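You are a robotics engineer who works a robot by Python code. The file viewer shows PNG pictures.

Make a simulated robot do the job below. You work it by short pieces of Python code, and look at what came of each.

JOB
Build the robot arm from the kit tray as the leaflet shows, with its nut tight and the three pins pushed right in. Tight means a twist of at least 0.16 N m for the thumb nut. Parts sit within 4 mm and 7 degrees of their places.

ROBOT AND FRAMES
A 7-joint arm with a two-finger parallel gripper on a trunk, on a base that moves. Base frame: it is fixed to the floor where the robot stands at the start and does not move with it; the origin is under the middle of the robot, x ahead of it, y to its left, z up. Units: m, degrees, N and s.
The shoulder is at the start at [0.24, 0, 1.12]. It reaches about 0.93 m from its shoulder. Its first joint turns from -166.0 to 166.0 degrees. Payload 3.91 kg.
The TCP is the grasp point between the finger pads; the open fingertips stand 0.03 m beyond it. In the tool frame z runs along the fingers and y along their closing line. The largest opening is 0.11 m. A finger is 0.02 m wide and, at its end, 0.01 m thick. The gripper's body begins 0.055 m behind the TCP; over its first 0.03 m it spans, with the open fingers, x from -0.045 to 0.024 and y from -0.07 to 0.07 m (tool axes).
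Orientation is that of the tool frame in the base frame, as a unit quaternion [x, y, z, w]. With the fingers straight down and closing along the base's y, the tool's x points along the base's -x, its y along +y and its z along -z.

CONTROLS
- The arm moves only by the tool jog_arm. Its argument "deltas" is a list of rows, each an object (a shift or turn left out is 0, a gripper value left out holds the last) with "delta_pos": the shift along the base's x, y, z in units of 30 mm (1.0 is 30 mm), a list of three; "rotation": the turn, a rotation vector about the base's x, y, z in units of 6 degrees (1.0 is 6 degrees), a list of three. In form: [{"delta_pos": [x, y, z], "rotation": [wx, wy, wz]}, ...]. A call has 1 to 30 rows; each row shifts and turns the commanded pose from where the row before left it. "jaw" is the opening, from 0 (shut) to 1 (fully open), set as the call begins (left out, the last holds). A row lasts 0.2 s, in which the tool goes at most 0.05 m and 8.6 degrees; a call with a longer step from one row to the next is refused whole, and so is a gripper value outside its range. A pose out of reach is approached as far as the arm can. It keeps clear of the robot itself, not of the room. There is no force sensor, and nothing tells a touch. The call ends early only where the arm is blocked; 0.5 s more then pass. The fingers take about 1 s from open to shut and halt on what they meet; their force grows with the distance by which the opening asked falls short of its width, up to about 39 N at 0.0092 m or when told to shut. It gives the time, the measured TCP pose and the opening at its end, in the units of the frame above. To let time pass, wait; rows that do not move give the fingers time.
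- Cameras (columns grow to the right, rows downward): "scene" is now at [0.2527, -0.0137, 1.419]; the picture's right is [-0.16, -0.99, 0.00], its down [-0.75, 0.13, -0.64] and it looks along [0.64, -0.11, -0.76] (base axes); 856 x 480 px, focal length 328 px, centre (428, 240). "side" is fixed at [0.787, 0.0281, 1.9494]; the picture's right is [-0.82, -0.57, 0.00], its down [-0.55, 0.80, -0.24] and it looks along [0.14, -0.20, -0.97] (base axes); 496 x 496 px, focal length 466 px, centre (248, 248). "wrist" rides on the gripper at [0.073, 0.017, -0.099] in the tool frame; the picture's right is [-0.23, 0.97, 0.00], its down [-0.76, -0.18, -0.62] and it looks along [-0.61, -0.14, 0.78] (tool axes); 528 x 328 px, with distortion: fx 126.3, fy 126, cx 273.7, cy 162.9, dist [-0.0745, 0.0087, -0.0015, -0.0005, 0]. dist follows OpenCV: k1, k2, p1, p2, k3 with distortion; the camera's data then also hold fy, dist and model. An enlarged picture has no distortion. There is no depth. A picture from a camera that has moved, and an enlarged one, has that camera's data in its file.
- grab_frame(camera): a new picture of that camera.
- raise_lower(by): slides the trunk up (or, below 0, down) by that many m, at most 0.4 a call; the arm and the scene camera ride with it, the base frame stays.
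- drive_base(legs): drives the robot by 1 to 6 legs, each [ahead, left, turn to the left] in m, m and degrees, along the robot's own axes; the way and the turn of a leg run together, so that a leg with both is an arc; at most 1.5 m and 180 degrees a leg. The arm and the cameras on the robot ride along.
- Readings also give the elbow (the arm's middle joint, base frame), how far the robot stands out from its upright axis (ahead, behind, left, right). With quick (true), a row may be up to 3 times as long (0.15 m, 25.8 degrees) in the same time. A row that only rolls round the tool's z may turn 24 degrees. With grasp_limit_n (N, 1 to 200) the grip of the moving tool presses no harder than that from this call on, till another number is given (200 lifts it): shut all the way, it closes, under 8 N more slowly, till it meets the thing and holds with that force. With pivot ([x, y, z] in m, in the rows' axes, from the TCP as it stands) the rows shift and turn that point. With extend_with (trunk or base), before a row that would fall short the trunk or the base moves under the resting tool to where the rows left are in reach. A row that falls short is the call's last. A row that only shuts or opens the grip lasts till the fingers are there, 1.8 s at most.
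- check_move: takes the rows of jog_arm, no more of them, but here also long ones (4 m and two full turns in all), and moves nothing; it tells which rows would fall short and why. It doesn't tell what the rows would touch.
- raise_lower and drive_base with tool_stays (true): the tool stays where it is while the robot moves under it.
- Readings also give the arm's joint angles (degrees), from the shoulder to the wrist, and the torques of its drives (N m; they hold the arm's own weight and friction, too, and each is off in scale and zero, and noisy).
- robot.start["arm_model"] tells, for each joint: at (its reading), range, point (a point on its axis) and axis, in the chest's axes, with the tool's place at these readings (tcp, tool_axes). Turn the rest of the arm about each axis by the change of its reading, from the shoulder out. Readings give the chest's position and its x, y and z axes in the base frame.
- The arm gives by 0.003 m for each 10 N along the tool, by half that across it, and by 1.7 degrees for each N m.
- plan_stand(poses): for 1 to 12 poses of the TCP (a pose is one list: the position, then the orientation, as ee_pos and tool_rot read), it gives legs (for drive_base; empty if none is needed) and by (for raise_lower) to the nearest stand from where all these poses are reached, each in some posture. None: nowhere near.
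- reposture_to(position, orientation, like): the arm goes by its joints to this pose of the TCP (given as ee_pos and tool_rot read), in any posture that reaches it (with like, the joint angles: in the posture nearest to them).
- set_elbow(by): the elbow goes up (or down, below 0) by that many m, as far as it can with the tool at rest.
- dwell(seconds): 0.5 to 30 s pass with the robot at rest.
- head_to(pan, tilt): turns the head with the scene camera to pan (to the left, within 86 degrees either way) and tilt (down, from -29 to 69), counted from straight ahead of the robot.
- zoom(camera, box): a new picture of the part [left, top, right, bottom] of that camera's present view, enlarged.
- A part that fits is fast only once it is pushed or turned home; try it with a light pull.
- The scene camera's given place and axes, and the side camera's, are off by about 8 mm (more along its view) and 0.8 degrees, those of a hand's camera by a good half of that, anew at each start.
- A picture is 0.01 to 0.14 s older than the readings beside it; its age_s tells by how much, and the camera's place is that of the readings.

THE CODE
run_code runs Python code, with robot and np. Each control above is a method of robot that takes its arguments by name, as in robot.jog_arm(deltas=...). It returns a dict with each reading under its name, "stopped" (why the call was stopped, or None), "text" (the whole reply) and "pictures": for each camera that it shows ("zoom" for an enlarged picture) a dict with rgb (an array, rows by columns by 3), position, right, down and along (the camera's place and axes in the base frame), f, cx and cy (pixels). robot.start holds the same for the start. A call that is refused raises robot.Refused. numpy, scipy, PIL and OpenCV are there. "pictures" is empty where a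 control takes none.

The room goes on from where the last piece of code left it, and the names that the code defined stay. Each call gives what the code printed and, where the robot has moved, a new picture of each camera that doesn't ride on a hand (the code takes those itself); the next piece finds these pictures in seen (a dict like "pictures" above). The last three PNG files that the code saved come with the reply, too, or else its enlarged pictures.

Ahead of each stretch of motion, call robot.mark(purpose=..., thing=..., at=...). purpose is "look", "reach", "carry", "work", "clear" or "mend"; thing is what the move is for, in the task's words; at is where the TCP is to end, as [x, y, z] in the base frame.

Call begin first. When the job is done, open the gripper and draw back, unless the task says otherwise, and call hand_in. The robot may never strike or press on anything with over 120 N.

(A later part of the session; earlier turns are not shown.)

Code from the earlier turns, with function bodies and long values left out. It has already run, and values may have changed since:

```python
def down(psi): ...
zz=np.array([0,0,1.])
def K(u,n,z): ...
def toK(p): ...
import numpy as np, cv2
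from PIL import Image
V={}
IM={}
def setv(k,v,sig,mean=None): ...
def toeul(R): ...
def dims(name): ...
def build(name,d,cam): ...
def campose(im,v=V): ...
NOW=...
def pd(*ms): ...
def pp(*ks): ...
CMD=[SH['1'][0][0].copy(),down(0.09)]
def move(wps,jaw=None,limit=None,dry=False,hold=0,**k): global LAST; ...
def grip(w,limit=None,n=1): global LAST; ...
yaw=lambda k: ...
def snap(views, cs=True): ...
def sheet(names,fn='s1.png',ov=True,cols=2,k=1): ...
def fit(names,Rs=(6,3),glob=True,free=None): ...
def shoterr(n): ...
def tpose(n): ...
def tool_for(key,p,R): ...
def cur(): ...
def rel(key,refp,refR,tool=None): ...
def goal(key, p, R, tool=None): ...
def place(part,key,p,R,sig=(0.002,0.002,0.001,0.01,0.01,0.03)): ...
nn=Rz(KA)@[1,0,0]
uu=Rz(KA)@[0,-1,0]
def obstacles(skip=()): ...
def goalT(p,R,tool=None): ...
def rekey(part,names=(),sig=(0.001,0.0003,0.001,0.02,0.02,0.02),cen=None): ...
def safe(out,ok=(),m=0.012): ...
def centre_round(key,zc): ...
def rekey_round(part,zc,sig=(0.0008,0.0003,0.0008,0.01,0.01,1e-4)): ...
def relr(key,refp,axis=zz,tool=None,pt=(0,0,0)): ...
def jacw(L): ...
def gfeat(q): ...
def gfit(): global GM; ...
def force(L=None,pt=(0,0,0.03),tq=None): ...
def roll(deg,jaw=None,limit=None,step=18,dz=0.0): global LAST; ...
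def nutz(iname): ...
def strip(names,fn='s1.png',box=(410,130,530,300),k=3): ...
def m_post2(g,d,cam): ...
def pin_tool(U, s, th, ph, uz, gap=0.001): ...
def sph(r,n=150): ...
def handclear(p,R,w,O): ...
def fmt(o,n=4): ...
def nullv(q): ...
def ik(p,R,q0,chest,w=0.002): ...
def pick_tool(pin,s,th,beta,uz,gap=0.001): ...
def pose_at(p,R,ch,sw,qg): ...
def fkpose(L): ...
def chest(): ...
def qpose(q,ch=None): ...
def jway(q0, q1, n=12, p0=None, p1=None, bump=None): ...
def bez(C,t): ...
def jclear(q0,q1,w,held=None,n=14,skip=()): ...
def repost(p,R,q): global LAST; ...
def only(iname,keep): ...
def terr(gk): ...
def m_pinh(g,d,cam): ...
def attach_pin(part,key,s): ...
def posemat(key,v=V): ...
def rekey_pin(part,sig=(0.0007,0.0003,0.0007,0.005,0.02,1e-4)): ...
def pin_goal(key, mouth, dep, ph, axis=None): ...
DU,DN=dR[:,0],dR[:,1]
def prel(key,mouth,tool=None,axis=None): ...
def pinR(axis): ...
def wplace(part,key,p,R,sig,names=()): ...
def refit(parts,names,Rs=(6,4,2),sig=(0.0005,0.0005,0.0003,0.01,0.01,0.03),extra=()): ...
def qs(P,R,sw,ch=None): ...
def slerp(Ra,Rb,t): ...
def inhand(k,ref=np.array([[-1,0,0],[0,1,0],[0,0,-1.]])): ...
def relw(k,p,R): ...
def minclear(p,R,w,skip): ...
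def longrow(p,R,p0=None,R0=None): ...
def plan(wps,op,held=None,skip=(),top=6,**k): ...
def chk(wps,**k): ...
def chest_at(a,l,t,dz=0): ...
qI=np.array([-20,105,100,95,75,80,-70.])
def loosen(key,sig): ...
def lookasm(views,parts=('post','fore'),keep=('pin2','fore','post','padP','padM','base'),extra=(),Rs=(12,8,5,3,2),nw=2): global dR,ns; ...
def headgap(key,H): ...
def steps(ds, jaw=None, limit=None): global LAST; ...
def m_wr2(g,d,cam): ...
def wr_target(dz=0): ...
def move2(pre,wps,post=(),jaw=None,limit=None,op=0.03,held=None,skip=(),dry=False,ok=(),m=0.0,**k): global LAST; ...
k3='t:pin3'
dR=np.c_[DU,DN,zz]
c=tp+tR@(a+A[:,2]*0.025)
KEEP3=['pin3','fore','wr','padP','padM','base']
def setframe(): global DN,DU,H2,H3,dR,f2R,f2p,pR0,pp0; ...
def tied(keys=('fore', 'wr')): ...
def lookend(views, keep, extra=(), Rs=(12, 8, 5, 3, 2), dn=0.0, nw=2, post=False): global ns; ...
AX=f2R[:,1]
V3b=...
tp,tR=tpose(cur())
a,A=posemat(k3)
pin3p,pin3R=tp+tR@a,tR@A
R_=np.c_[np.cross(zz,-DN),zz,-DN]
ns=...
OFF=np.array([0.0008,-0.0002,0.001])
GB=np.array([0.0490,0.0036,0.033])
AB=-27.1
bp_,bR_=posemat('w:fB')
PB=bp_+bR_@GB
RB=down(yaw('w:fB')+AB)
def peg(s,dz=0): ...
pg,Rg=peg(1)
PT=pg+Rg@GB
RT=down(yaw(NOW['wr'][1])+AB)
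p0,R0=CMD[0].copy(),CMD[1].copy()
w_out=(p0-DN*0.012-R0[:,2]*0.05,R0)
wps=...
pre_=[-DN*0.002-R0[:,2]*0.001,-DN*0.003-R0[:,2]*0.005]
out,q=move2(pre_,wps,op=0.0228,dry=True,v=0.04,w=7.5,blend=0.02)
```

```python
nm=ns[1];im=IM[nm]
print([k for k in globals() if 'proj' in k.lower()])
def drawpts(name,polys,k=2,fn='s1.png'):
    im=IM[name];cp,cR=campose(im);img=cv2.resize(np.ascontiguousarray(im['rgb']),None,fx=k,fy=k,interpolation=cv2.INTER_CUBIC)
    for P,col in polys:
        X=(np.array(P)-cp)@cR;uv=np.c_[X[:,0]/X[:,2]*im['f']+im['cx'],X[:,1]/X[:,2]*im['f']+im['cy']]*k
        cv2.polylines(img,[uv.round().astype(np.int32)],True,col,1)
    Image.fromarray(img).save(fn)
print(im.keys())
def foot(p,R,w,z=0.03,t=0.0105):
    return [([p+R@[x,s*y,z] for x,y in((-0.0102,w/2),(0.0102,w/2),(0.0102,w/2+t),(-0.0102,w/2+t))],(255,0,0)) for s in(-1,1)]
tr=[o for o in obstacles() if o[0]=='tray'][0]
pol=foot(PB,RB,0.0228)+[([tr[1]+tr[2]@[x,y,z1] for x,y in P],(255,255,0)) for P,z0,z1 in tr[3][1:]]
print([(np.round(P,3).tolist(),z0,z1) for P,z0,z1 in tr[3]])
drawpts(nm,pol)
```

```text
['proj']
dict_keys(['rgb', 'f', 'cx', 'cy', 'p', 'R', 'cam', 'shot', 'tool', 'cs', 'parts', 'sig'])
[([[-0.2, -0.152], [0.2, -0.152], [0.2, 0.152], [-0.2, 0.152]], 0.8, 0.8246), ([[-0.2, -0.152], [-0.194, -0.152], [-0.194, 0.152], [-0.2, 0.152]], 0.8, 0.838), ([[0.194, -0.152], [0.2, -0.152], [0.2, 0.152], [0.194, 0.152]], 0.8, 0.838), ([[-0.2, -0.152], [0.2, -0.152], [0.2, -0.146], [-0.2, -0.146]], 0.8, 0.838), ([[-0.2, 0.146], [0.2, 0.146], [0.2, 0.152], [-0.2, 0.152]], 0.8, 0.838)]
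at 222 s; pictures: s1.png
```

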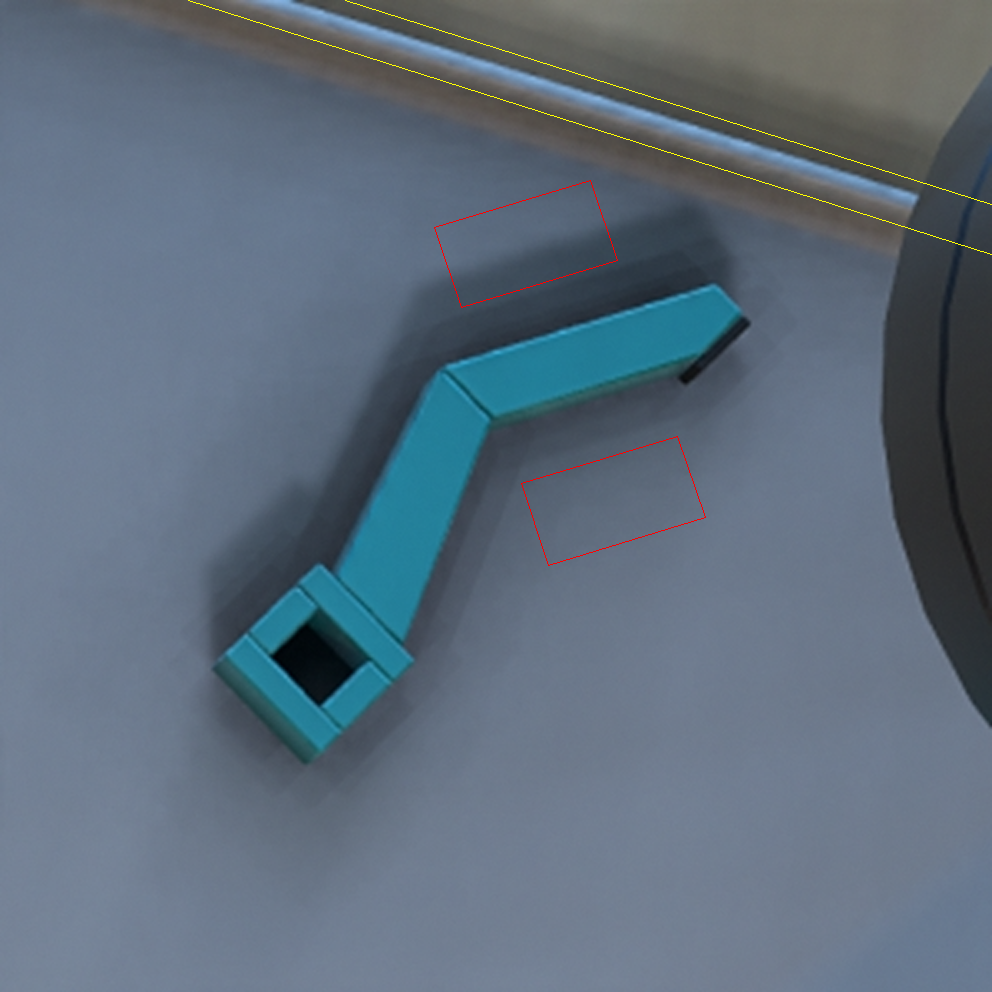

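```python
move2(pre_,[w_out],op=0.0228,v=0.025,w=7.5,blend=0.02)
lookend([('wrist',H3,3),('wrist',H3-DU*0.04,1.8),('scene',H3+zz*0.005-DU*0.02,5),('side',H3,6),('side',H3+DN*0.005,12),('side',H2,12)],KEEP3,Rs=(8,5,3,2),dn=0,extra=['w:pin3b'])
headgap('w:pin3b',H3)
sheet(ns[2:],ov=False)
GB=np.array([0.0478,0.0042,0.033]);PB=bp_+bR_@GB
p0,R0=CMD[0].copy(),CMD[1].copy()
wps=[(K(0.03,-0.05,1.09),slerp(R0,RB,0.25)),(K(-0.13,-0.06,1.06),slerp(R0,RB,0.55)),(PB-OFF+nn*0.02+[0,0,0.13],slerp(R0,RB,0.92)),(PB-OFF+[0,0,0.055],RB),(PB-OFF+[0,0,0.005],RB)]
out,q=plan(wps,0.019,top=8,v=0.04,w=7.5,blend=0.02)
```

```text
6 rows; every row is in reach
clear: finger-pin3 1.3 @1 | finger-wr 3.3 @0 | finger-fore 5.0 @0 | finger-post 30.7 @0 | rail-wr 40.0 @0 | rail-post 44.6 @0 | rail-fore 45.6 @0 | bump-leaflet 48.8 @4.5 | joint margin 22 q [ -7. 102.  80. 105.  80.  74. -85.]
t 223.7 stop None ee [0.8861, -0.5446, 1.072] err [-0.1 -1.3 -0.7] [-0.09 -0.12  0.1 ] w 0.0225 
  q [-7.1, 102.6, 80.2, 104.5, 80.2, 73.5, -85.3] tq [1.42, 18.45, -10.79, -2.7, -0.06, -0.5, 0.02] elbow [0.6622, -0.1676, 1.2111] chest z 1.129
96wr0 | base 18 0.45 | fore 76 0.33 | wr 55 0.41 | pin3 11 1.20 | padP 17 1.05 | padM 27 1.07
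96wr1 | base 9 0.66 | fore 36 0.22 | wr 25 0.55 | padP 14 1.05 | padM 23 0.78
96sc2 | fore 147 0.17 | wr 104 0.28 | pin3 28 0.63 | padP 21 0.84 | padM 22 0.34
96si3 | fore 175 0.38 | wr 60 0.38 | pin3 22 0.32
96si4 | fore 217 0.54 | wr 113 0.78 | pin3 39 0.39
96si5 | base 6 1.18 | fore 136 0.58
shot 96 tool-cmd [ 0.41 -0.65 -0.45] [-0.02 -0.05  0.07] camread-cmd [ 0.78 -0.46 -0.39] [-0.01 -0.06  0.1 ] ee-cmd [-0.14 -1.31 -0.69]
w:fore_96 [ 0.9127 -0.4444  0.9828] [ -0.25   0.21 -73.86]
w:wr_96 [ 0.9449 -0.5547  0.9877] [ -0.3   -0.65 -73.84]
H3 [ 0.1487 -0.0073  1.005 ]
head-mouth u,n,z [ 0.06 -0.71 -0.7 ]
15 rows; every row is in reach
clear: finger-fB 4.7 @14.5 | finger-tray 7.0 @15 | finger-table 12.1 @15 | finger-wr 24.9 @0 | finger-fore 27.8 @5.5 | finger-pin3 38.8 @0 | finger-post 41.7 @2 | finger-pin2 43.3 @2.5 | joint margin 19 q [-52.  93. 102. 125.  94.  78. -92.]
at 224 s; pictures: scene, side, s1.png
```

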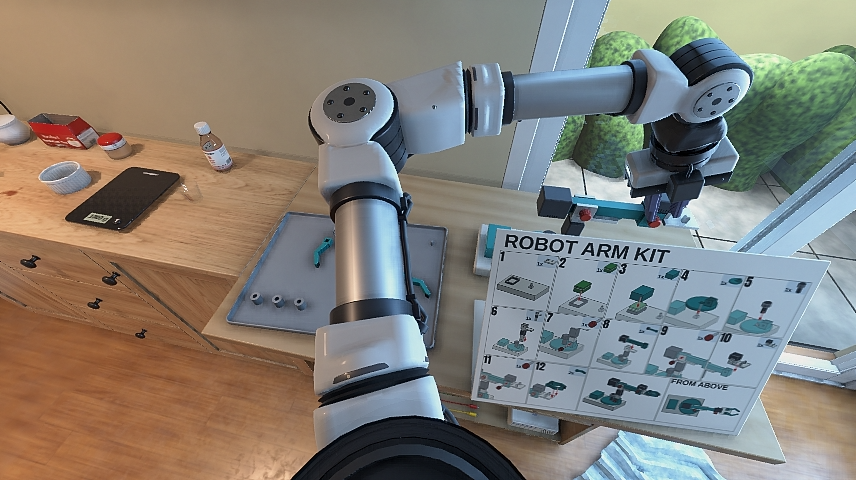

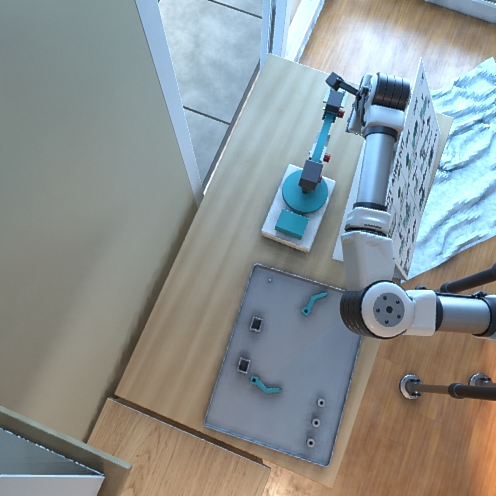

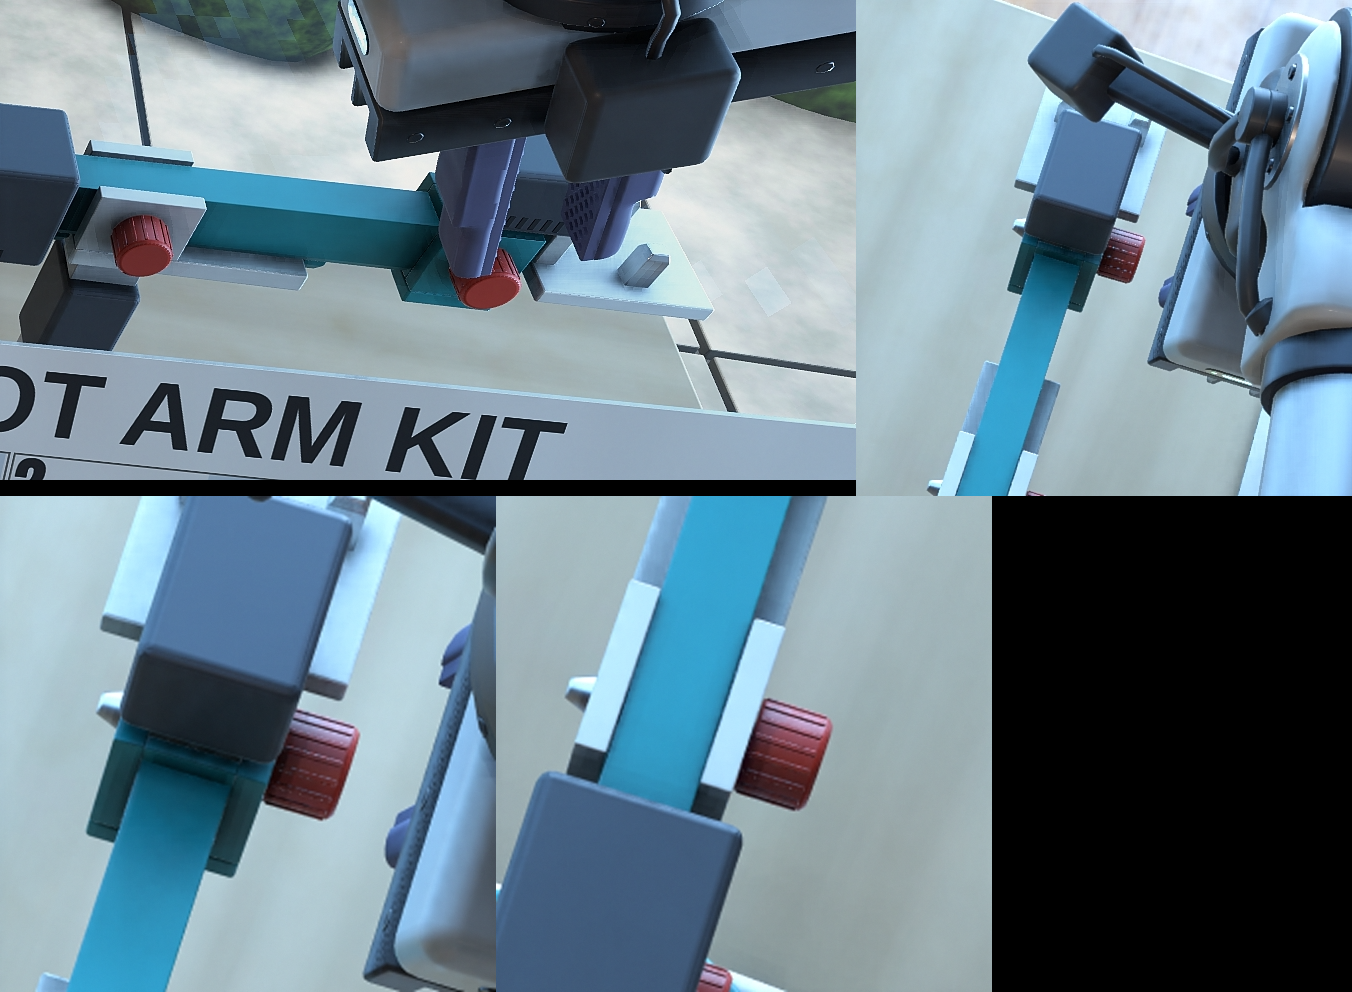

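```python
robot.mark(purpose='reach',thing='kit finger (back)',at=[float(x) for x in PB])
wps[-1]=(PB-OFF+[0,0,0.007],RB)
move(wps,jaw=0.019,limit=30,v=0.04,w=7.5,blend=0.02)
force()
cB=bp_+bR_@[0.025,0.005,0.01]
VB=[('wrist',cB,4),('wrist',cB,2),('scene',cB,8),('side',cB,8),('scene',K(0.17,0,1.0),6),('side',K(0.17,0,1.0),7)]
ns=snap(VB)
fit(ns,(6,4,2),glob=False,free=['s:'+cur(),'cs#'+cur(),'w:fB']);shoterr(cur());pp('w:fB')
tp,tR=tpose(cur());bp_,bR_=posemat('w:fB');PB=bp_+bR_@GB;RB=down(yaw('w:fB')+AB);print('tool-goal',(RB.T@(tp-PB)*1000).round(2))
sheet(ns)
```

```text
t 227.1 stop None ee [0.7299, -0.2125, 0.8636] err [ 0.1 -0.8 -0. ] [0.1  0.05 0.21] w 0.0188 
  q [-51.9, 93.8, 100.9, 125.5, 93.3, 79.0, -91.7] tq [0.45, 16.31, -9.89, -0.14, 0.07, -0.18, -0.1] elbow [0.4396, -0.0104, 1.1369] chest z 1.1224
force by hand u,n,z [0.1 0.2 0.6] j7 -0.02
97wr0 | fB 154 0.38 | padP 22 1.28 | padM 48 0.98
97wr1 | base 9 0.83 | fB 76 0.32 | padP 16 0.49 | padM 27 0.60
97sc2 | fB 42 0.80 | padP 16 0.18 | padM 18 0.28
97si3 | fB 77 0.37
97sc4 | post 59 0.83 | fore 138 0.47 | wr 195 0.39 | pin3 42 0.61
97si5 | post 34 0.93 | fore 138 0.32 | wr 256 0.47 | pin3 43 0.51
shot 97 tool-cmd [ 1.66 -0.75  0.24] [0.05 0.03 0.04] camread-cmd [ 1.09 -0.4   0.97] [0.07 0.03 0.06] ee-cmd [ 0.05 -0.85 -0.  ]
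w:fB [ 0.7366 -0.1639  0.8246] [  -0.     -0.   -101.71]
tool-goal [-0.34  0.97 -6.22]
at 227 s; pictures: scene, side, s1.png
```

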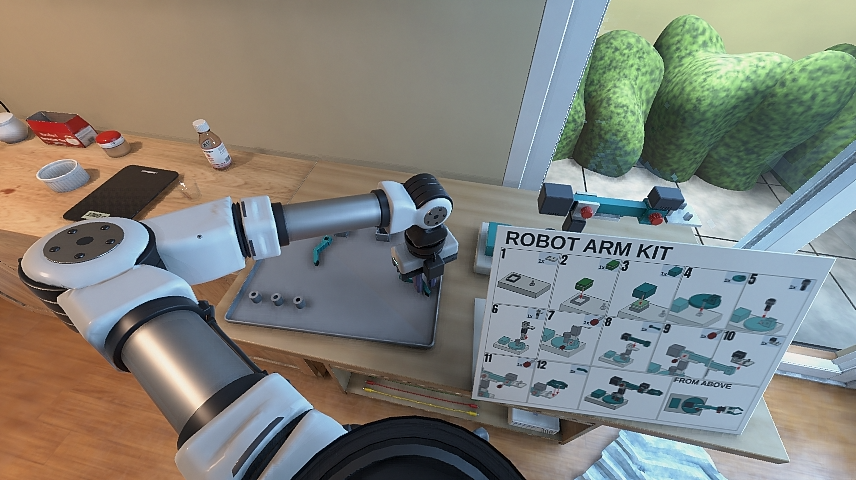

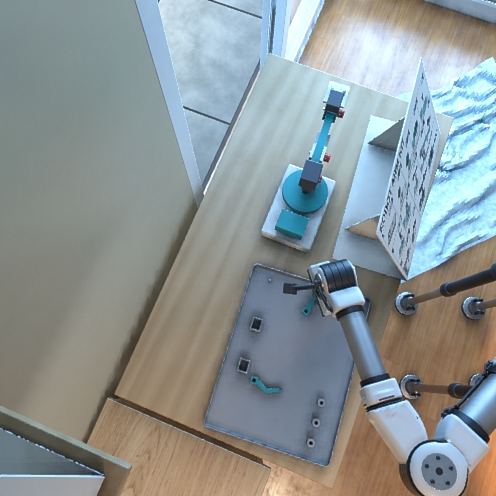

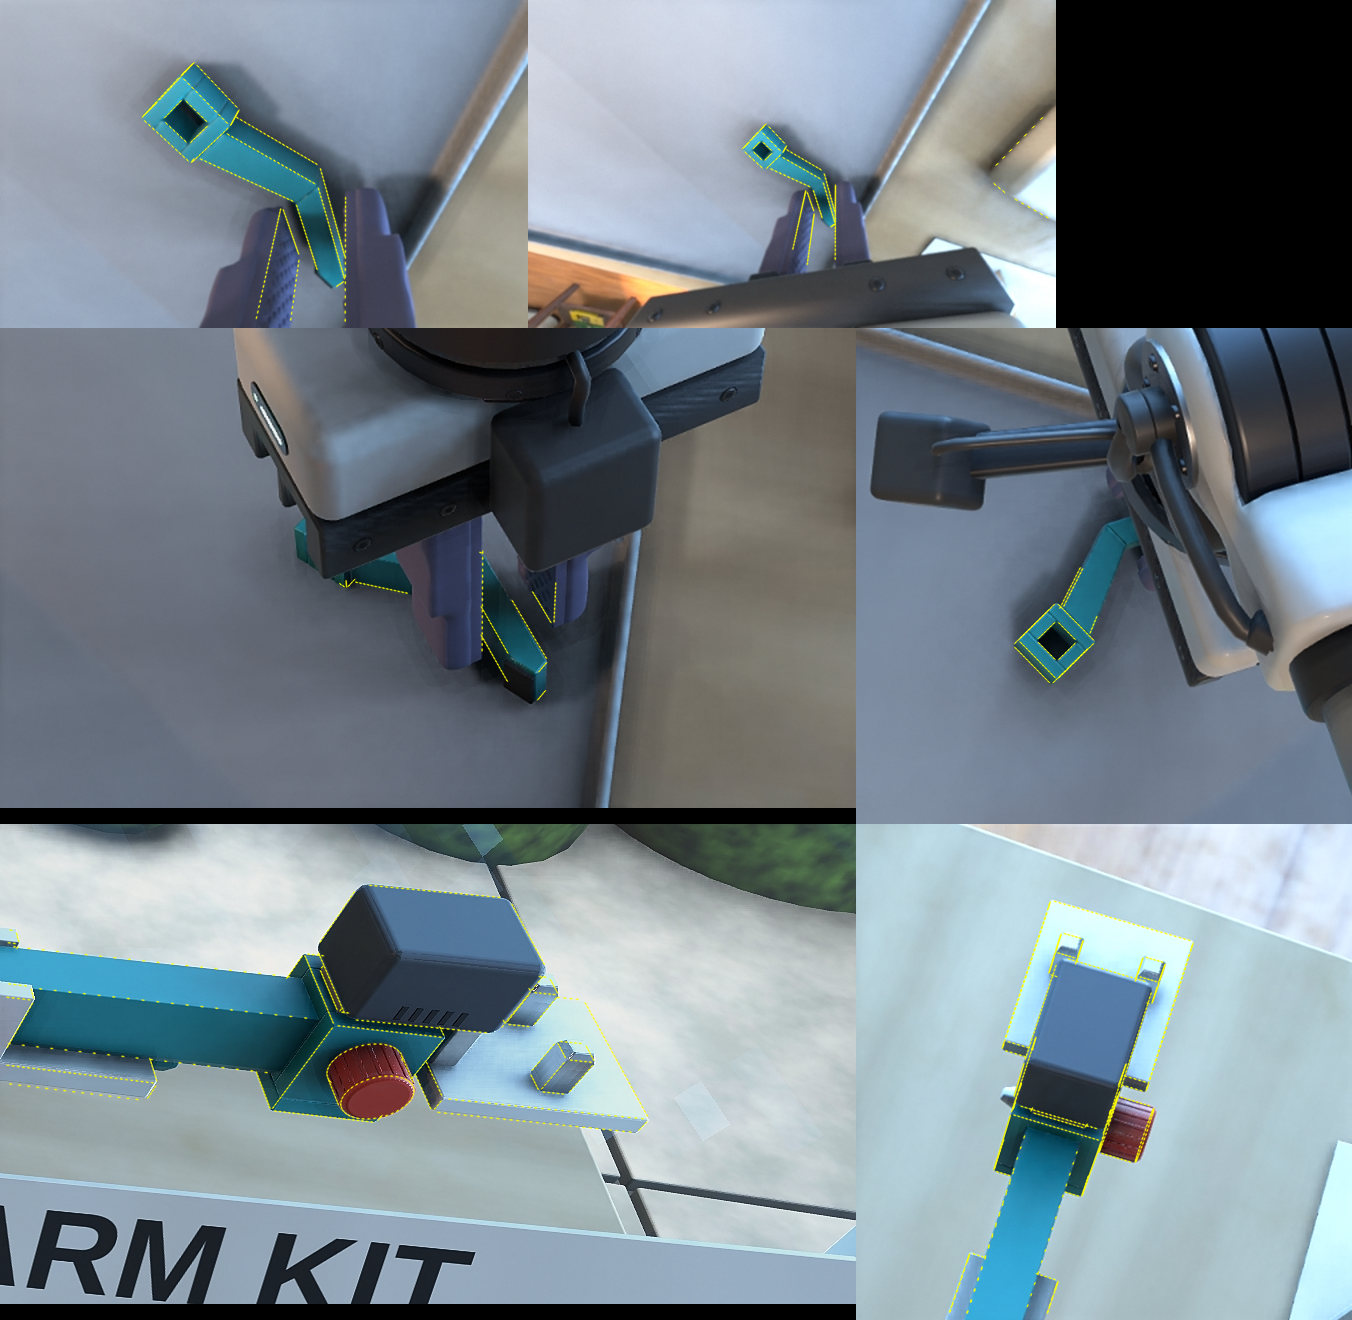

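```python
g=goalT(PB-zz*0.0004,RB)
PEG=peg(0)[0]
n1=snap([('scene',PEG+zz*0.005,12),('side',PEG+zz*0.01,14),('scene',K(0.12,0,1.0),4),('side',K(0.1,0,1.0),5)])
for k in n1: only(k,['fore','wr','base','disc','cov'])
keys=[]
for part in('fore','wr'):
    key='w:%s_%s'%(part,cur());wplace(part,key,*posemat(NOW[part][1]),(0.002,0.002,0.001,0.02,0.02,0.02),n1);keys.append(key)
tied();fit(n1,(8,5,3,2),glob=False,free=['cs#'+cur()]+keys);pp(keys[0]);pp(keys[1]);setframe()
sheet(n1[:2],k=1.4)
move([g],v=0.005,w=2)
grip(0.0,limit=30)
kB='t:fB'
ns=snap(VB[:4])
fit(ns,(4,2),glob=False,free=['s:'+cur(),'cs#'+cur()]);shoterr(cur())
tp,tR=tpose(cur());a=tR.T@(bp_-tp);A=tR.T@bR_
setv(kB,[*a,*toeul(A)],[0.001,0.001,0.0003,0.003,0.003,0.02]);NOW['fB']=('fB',kB)
for n_ in ns: IM[n_]['parts']['fB']=NOW['fB']
fit(ns,(6,4,2),glob=False,free=['s:'+cur(),'cs#'+cur(),kB]);shoterr(cur());inhand(kB)
force()
sheet(ns[:2],fn='s2.png',k=1.4)
```

```text
98sc0 | fore 67 0.68 | wr 236 0.73
98si1 | fore 49 1.15 | wr 388 0.69
98sc2 | fore 184 0.16 | wr 139 0.46
98si3 | disc 16 0.17 | base 22 0.25 | fore 215 0.31 | wr 191 0.33
w:fore_98 [ 0.9128 -0.4445  0.9824] [ -0.25   0.14 -73.87]
w:wr_98 [ 0.945  -0.5548  0.9877] [ -0.07  -0.71 -73.82]
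t 228.2 stop None ee [0.7299, -0.2123, 0.8587] err [ 0.6 -1.5  1.7] [ 0.21 -0.03  0.39] w 0.0188 
  q [-52.0, 93.5, 101.5, 125.4, 94.0, 78.7, -91.6] tq [0.58, 15.23, -9.47, -0.04, 0.05, -0.17, 0.0] elbow [0.4357, -0.0095, 1.1356] chest z 1.1224
t 229.3 stop None ee [0.7299, -0.2124, 0.8587] err [ 0.6 -1.6  1.7] [ 0.21 -0.03  0.39] w 0.007 
  q [-52.0, 93.5, 101.5, 125.4, 94.0, 78.7, -91.6] tq [0.58, 15.87, -9.73, -0.13, 0.0, -0.14, -0.03] elbow [0.4357, -0.0095, 1.1356] chest z 1.1224
99wr0 | fB 129 0.39 | padP 21 1.14 | padM 36 0.91
99wr1 | base 10 1.01 | fB 64 0.32 | padP 17 0.41 | padM 20 1.10
99sc2 | fB 22 0.85 | padP 7 0.12 | padM 10 0.70
99si3 | fB 73 0.77
shot 99 tool-cmd [ 1.88 -0.6   1.6 ] [ 0.17 -0.01  0.19] camread-cmd [ 1.3  -0.06  2.21] [ 0.2  -0.01  0.23] ee-cmd [ 0.59 -1.62  1.72]
99wr0 | fB 129 0.37 | padP 21 1.14 | padM 36 0.91
99wr1 | base 10 1.11 | fB 64 0.34 | padP 17 0.41 | padM 20 1.10
99sc2 | fB 31 0.42 | padP 7 0.57 | padM 10 0.07
99si3 | fB 74 0.39
shot 99 tool-cmd [ 1.68 -0.45  2.09] [ 0.2  -0.01  0.21] camread-cmd [ 1.3  -0.06  2.21] [ 0.2  -0.01  0.23] ee-cmd [ 0.59 -1.62  1.72]
t:fB [ 40.38 -25.5   34.04] [  0.02  -0.1  -26.95]
force by hand u,n,z [-0. -0. -0.] j7 0.05
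at 229 s; pictures: scene, side, s1.png, s2.png
```

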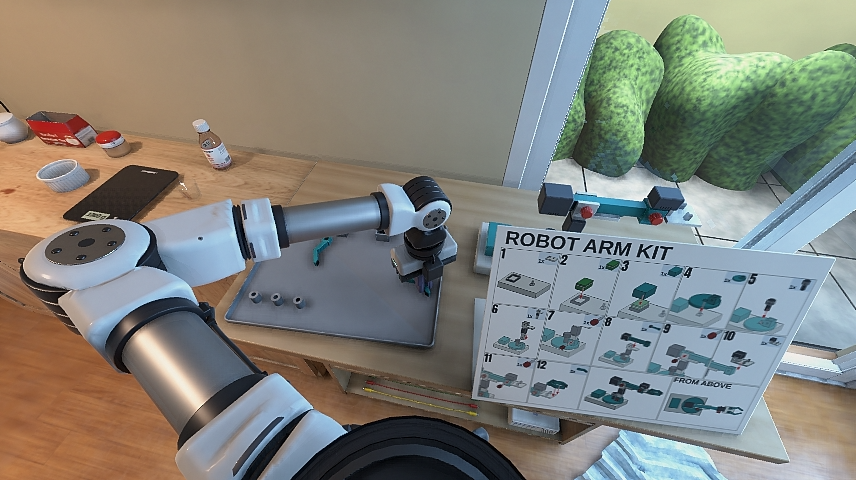

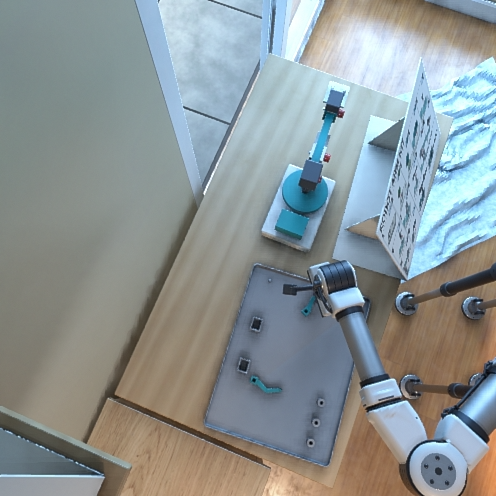

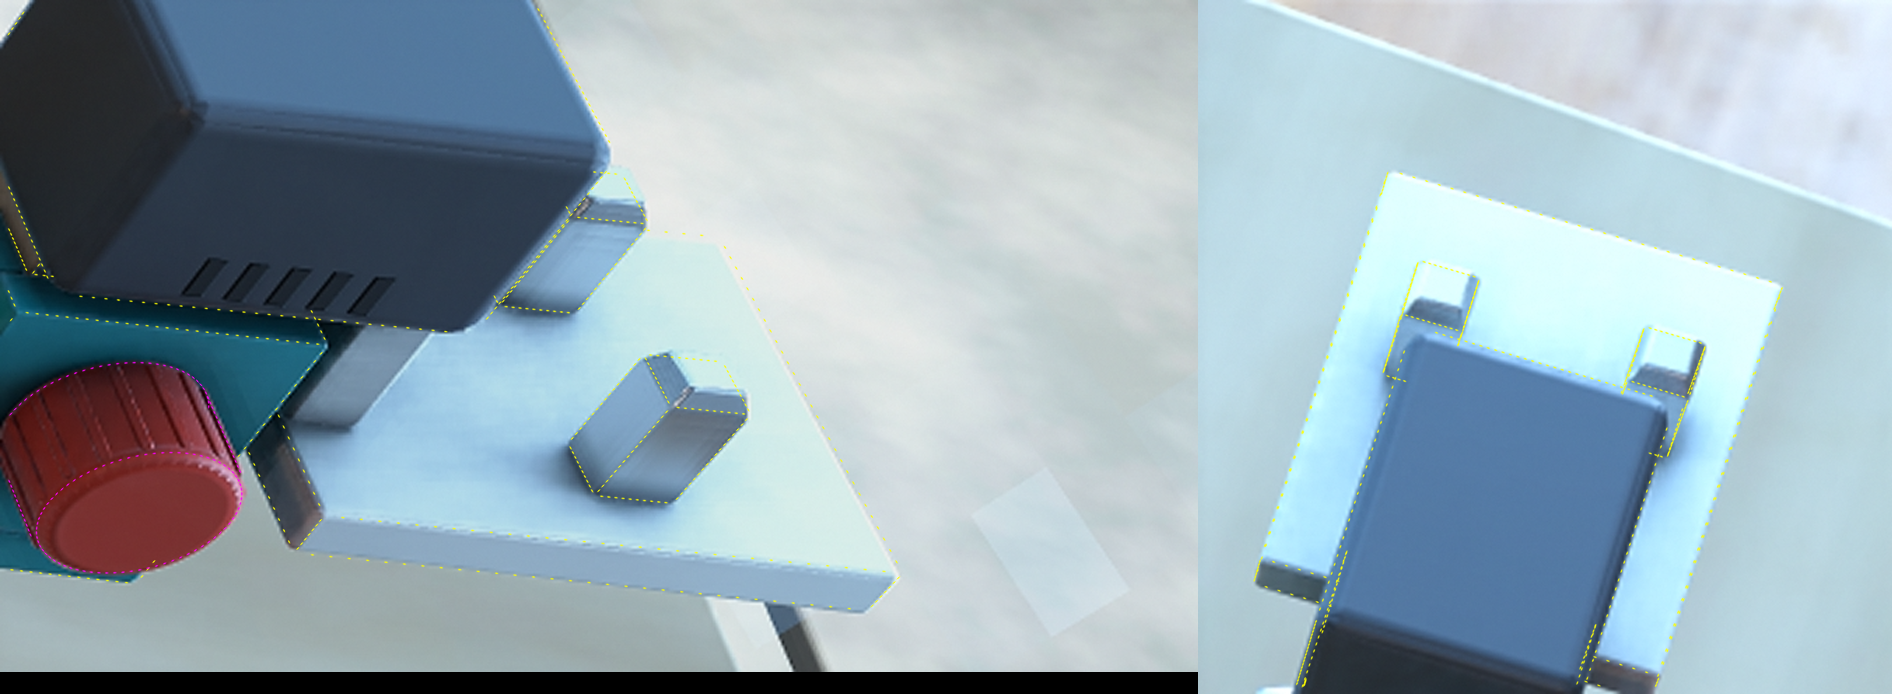

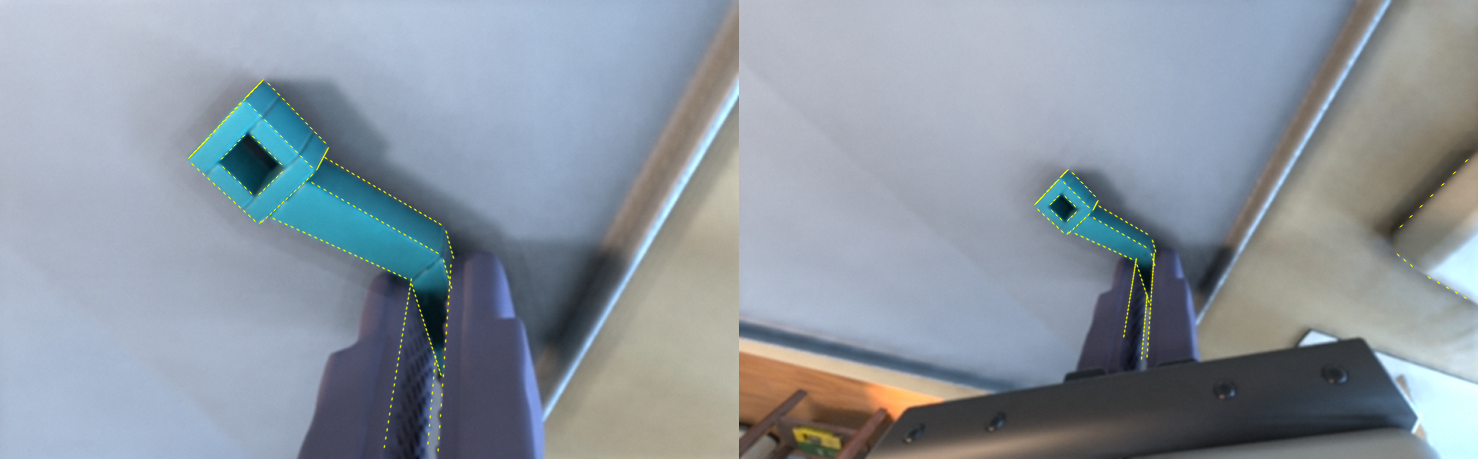

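```python
ph,Rh=tool_for(kB,*peg(1,0.0225));print(toK(ph))
p0,R0=CMD[0].copy(),CMD[1].copy()
wps=[(p0+[0,0,0.07],R0),(K(-0.215,-0.06,1.02),slerp(R0,Rh,0.2)),(K(-0.11,0.005,1.095),slerp(R0,Rh,0.6)),(ph-OFF-uu*0.03+[0,0,0.045],Rh),(ph-OFF+[0,0,0.018],Rh),(ph-OFF,Rh)]
robot.mark(purpose='carry',thing='kit finger (back)',at=[float(x) for x in tool_for(kB,*peg(1))[0]])
move2([zz*0.008],wps,op=0.007,held='fB',skip=('fB',),m=0.008,ok=[('held','tray'),('held','table'),('finger','tray'),('finger','table')],v=0.04,w=7,blend=0.025)
force()
c=peg(1,0.015)[0]
VG=[('wrist',c,5),('wrist',c-DU*0.03,2),('scene',c+DU*0.01,8),('scene',c-DU*0.06,4.5),('side',c,9)]
ns=snap(VG)
for k in ns[:2]: only(k,['fB','wr','fore','padP','padM'])
for k in ns[2:]: only(k,['fB','wr','fore','padP','padM','pin3'])
fit(ns,(6,4,2),glob=False,free=['s:'+cur(),'cs#'+cur()]);shoterr(cur())
rel(kB,*peg(1))
sheet(ns)
```

```text
[0.2455 0.0324 1.0605]
21 rows; every row is in reach
clear: held-tray -1.7 @0 | finger-tray 2.4 @0 | held-table 3.4 @0 | held-wr 5.5 @19.5 | finger-table 7.5 @0 | finger-wr 26.8 @21 | held-fore 28.9 @21 | finger-fore 41.8 @11.5 | joint margin 14 q [  34.  104.   94.   47.   77.   97. -127.]
Traceback (most recent call last):
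  File "code190", line 5, in <module>
    move2([zz*0.008],wps,op=0.007,held='fB',skip=('fB',),m=0.008,ok=[('held','tray'),('held','table'),('finger','tray'),('finger','table')],v=0.04,w=7,blend=0.025)
    ~~~~~^^^^^^^^^^^^^^^^^^^^^^^^^^^^^^^^^^^^^^^^^^^^^^^^^^^^^^^^^^^^^^^^^^^^^^^^^^^^^^^^^^^^^^^^^^^^^^^^^^^^^^^^^^^^^^^^^^^^^^^^^^^^^^^^^^^^^^^^^^^^^^^^^^^^^^^^^^
  File "code164", line 10, in move2
    if m: safe(out,ok,m)
          ~~~~^^^^^^^^^^
  File "code52", line 9, in safe
    assert not bad,bad
           ^^^^^^^
AssertionError: [(('held', 'wr'), np.float64(0.0055), np.float64(19.5))]
at 229 s; pictures: scene, side
```

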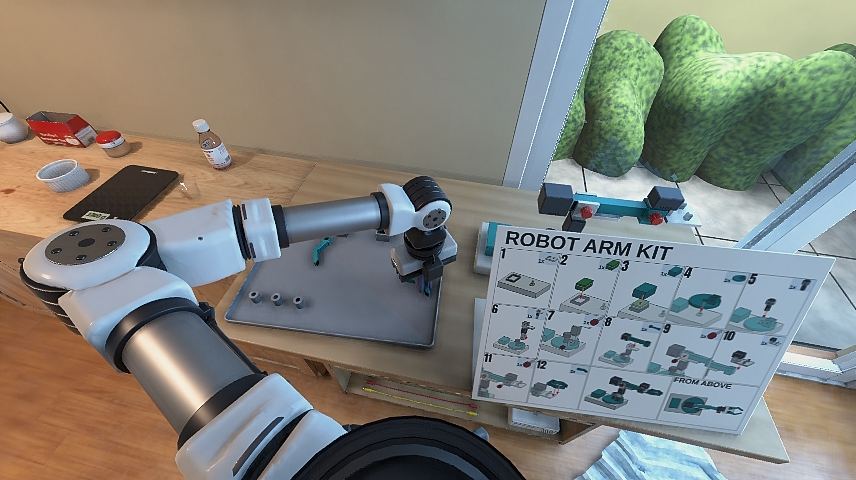

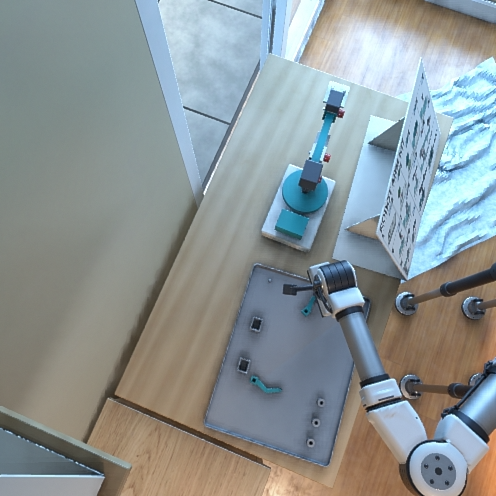

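```python
wps=[(p0+[0,0,0.07],R0),(K(-0.215,-0.06,1.02),slerp(R0,Rh,0.2)),(K(-0.11,0.005,1.095),slerp(R0,Rh,0.6)),(ph-OFF+uu*0.003+[0,0,0.046],Rh),(ph-OFF,Rh)]
move2([zz*0.008],wps,op=0.007,held='fB',skip=('fB',),m=0.008,ok=[('held','tray'),('held','table'),('finger','tray'),('finger','table')],v=0.04,w=7,blend=0.018)
force()
c=peg(1,0.015)[0]
VG=[('wrist',c,5),('wrist',c-DU*0.03,2),('scene',c+DU*0.01,8),('scene',c-DU*0.06,4.5),('side',c,9)]
ns=snap(VG)
for k in ns[:2]: only(k,['fB','wr','fore','padP','padM'])
for k in ns[2:]: only(k,['fB','wr','fore','padP','padM','pin3'])
fit(ns,(6,4,2),glob=False,free=['s:'+cur(),'cs#'+cur()]);shoterr(cur())
rel(kB,*peg(1))
sheet(ns)
```

```text
21 rows; every row is in reach
clear: held-tray -1.7 @0 | finger-tray 2.4 @0 | held-table 3.4 @0 | finger-table 7.5 @0 | held-wr 9.4 @21 | finger-wr 26.8 @21 | held-fore 28.9 @21 | finger-fore 42.0 @11.5 | joint margin 13 q [  34.  105.   94.   47.   76.   97. -127.]
t 234.0 stop None ee [0.9897, -0.6442, 1.0581] err [ 0.1  0.5 -1.4] [ 0.09 -0.13 -0.1 ] w 0.007 
  q [34.2, 106.7, 98.6, 45.8, 71.8, 95.1, -125.4] tq [0.94, 27.69, -7.16, -2.4, -0.11, -0.15, -0.09] elbow [0.7176, -0.4078, 1.2171] chest z 1.1201
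force by hand u,n,z [-0.  -0.4  0.8] j7 -0.01
100wr0 | fore 17 0.95 | wr 108 0.68 | fB 136 0.85 | padP 6 0.53 | padM 6 1.38
100wr1 | fore 37 0.41 | wr 52 0.56 | fB 54 0.56 | padP 14 0.53 | padM 19 0.58
100sc2 | fore 60 0.54 | wr 219 0.58 | fB 131 0.48 | pin3 58 0.62 | padP 19 0.75 | padM 19 0.11
100sc3 | fore 33 0.32 | wr 142 0.41 | fB 71 0.27 | pin3 30 0.36 | padP 13 0.29 | padM 15 0.09
100si4 | fore 66 0.48 | wr 292 0.59 | fB 148 0.26 | pin3 26 0.37 | padP 11 0.33 | padM 13 0.59
shot 100 tool-cmd [1.67 0.48 1.35] [ 0.02 -0.06 -0.2 ] camread-cmd [1.63 0.46 0.24] [ 0.04 -0.05 -0.19] ee-cmd [ 0.11  0.47 -1.44]
rel mm [-0.42  1.23 22.85] deg [ 0.06 -0.   -0.2 ]
at 234 s; pictures: scene, side, s1.png
```

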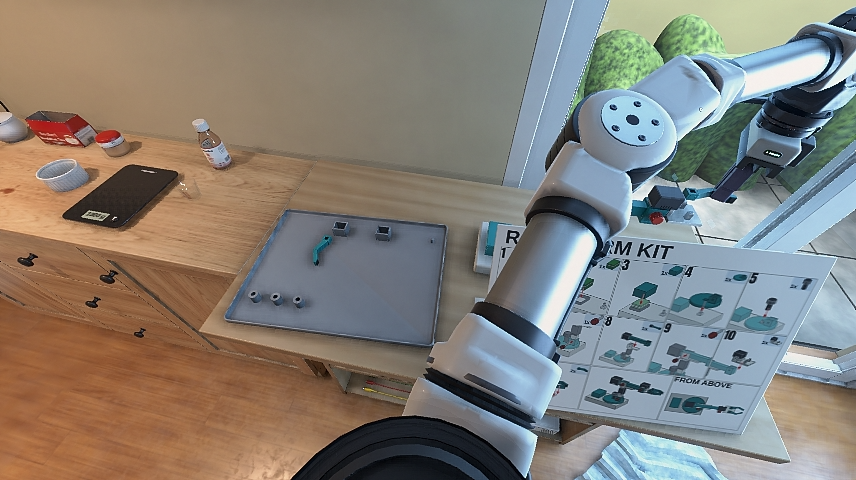

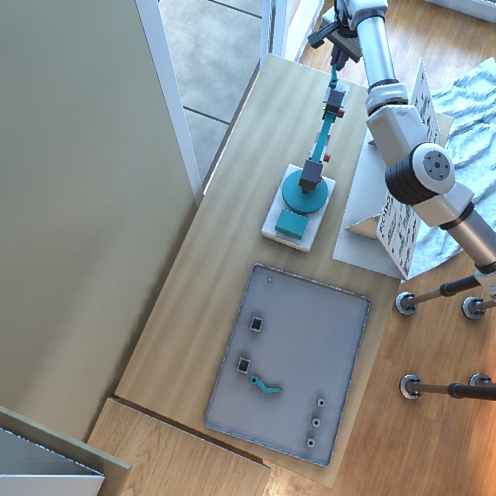

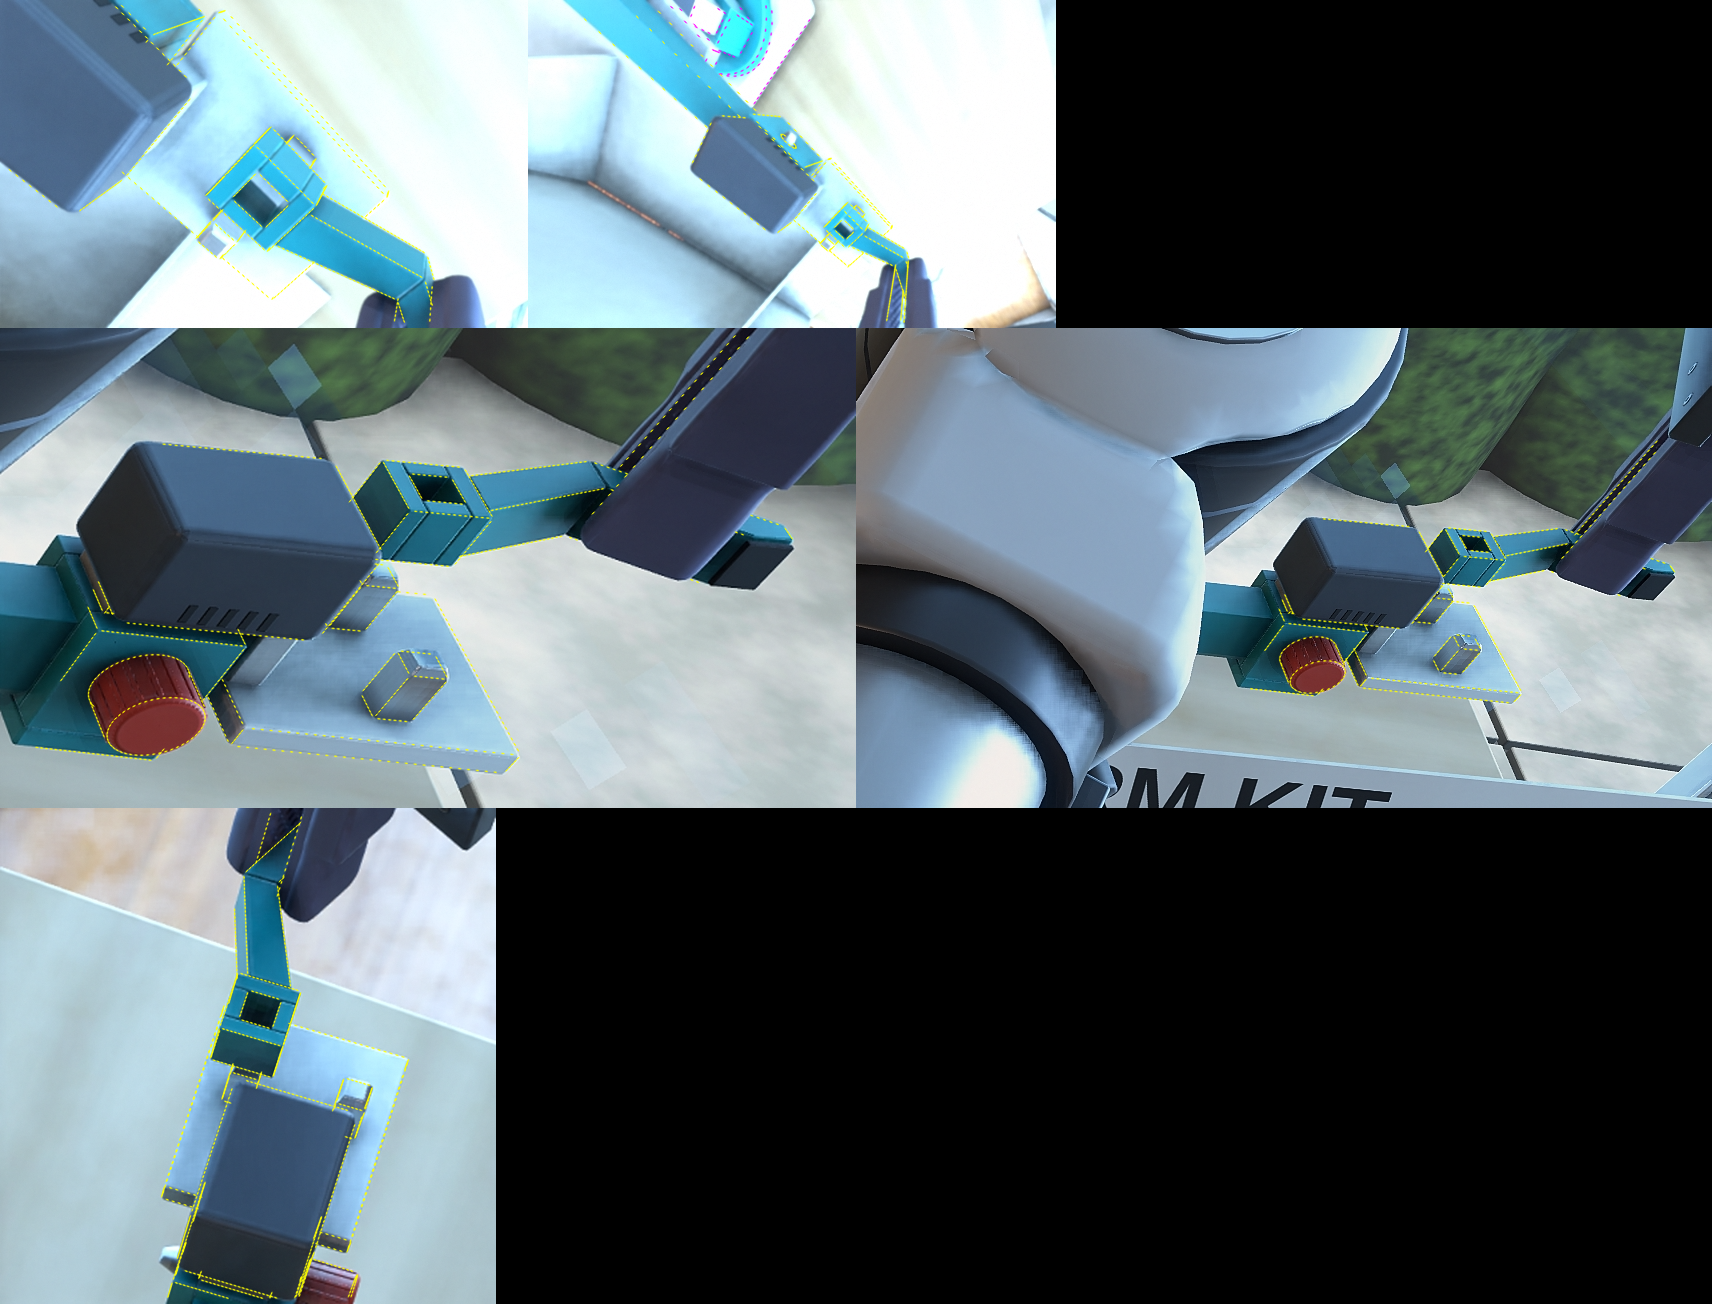

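```python
kB=rekey('fB',ns,sig=(0.0004,0.0004,0.0004,0.005,0.01,0.005))
fit(ns,(3,2),glob=False,free=['s:'+cur(),'cs#'+cur(),kB]);inhand(kB);rel(kB,*peg(1))
g1=goal(kB,*peg(1,0.0185));g2=goal(kB,*peg(1,0.010))
print((dR.T@(g1[0]-CMD[0])*1000).round(2),(dR.T@(g2[0]-CMD[0])*1000).round(2))
out,q=plan([g1,g2,goal(kB,*peg(1,0.0))],0.007,skip=('fB',),top=8,v=0.004,w=2,blend=0.001)
move([g1,g2],v=0.004,w=2,blend=0.001)
force()
KEEPB=['fB','wr','fore','padP','padM']
lookend(VG,KEEPB,Rs=(10,6,4,2),extra=[])
rel(kB,*peg(1))
sheet(ns[:1]+ns[2:3]+ns[4:],cols=3)
```

```text
100wr0 | fore 17 0.81 | wr 109 0.63 | fB 139 0.70 | padP 6 0.53 | padM 6 1.38
100wr1 | fore 37 0.50 | wr 52 0.52 | fB 53 0.53 | padP 14 0.53 | padM 19 0.58
100sc2 | fore 60 0.62 | wr 224 0.57 | fB 131 0.56 | pin3 58 0.68 | padP 19 1.10 | padM 19 0.17
100sc3 | fore 33 0.40 | wr 142 0.39 | fB 70 0.27 | pin3 30 0.41 | padP 13 0.47 | padM 15 0.10
100si4 | fore 66 0.48 | wr 292 0.59 | fB 148 0.28 | pin3 26 0.37 | padP 11 0.29 | padM 13 0.56
t:fB.1 [ 40.49 -25.57  34.03] [  0.    -0.21 -26.88]
rel mm [-0.49  1.23 22.92] deg [ 0.05 -0.08 -0.27]
[ 0.58 -0.98 -4.49] [  0.68  -0.99 -12.99]
6 rows; every row is in reach
clear: finger-wr 9.3 @6 | rail-wr 53.4 @6 | upper-leaflet 58.3 @6 | forearm-leaflet 64.7 @6 | finger-fore 67.8 @6 | finger-pin3 79.1 @6 | upper-strut 120.4 @6 | forearm-wr 155.2 @6 | joint margin 17 q [  33.  105.   99.   49.   72.   93. -127.]
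t 235.0 stop None ee [0.9899, -0.6456, 1.0452] err [ 1.1 -0.  -1.4] [ 0.04 -0.04  0.11] w 0.007 
  q [33.8, 105.9, 98.9, 47.1, 72.1, 93.9, -126.6] tq [0.65, 27.1, -7.35, -2.4, 0.08, -0.15, 0.0] elbow [0.7216, -0.4059, 1.2113] chest z 1.1201
force by hand u,n,z [ 0.   0.2 -0. ] j7 0.08
101wr0 | fore 16 1.53 | wr 81 0.52 | fB 139 0.68 | padP 9 0.40 | padM 8 0.95
101wr1 | fore 38 0.36 | wr 70 0.78 | fB 61 0.54 | padP 15 0.46 | padM 20 0.43
101sc2 | fore 93 0.66 | wr 231 0.44 | fB 114 0.45 | pin3 58 0.71 | padP 23 0.56 | padM 20 0.46
101sc3 | fore 50 0.39 | wr 139 0.36 | fB 64 0.26 | pin3 30 0.47 | padP 13 0.21 | padM 15 0.22
101si4 | fore 63 0.58 | wr 286 0.64 | fB 144 0.37 | pin3 27 0.80 | padP 17 0.20 | padM 18 0.67
shot 101 tool-cmd [2.13 0.36 0.91] [-0.02 -0.1   0.01] camread-cmd [1.95 0.18 0.2 ] [-0.02 -0.09  0.05] ee-cmd [ 1.08 -0.   -1.35]
w:fore_101 [ 0.9126 -0.4446  0.9822] [ -0.46  -0.1  -73.92]
w:wr_101 [ 0.9446 -0.5548  0.9878] [ -0.31  -0.49 -73.62]
H3 [ 0.1487 -0.0076  1.005 ]
rel mm [0.36 0.28 9.57] deg [ 0.27 -0.3   0.01]
at 235 s; pictures: scene, side, s1.png
```

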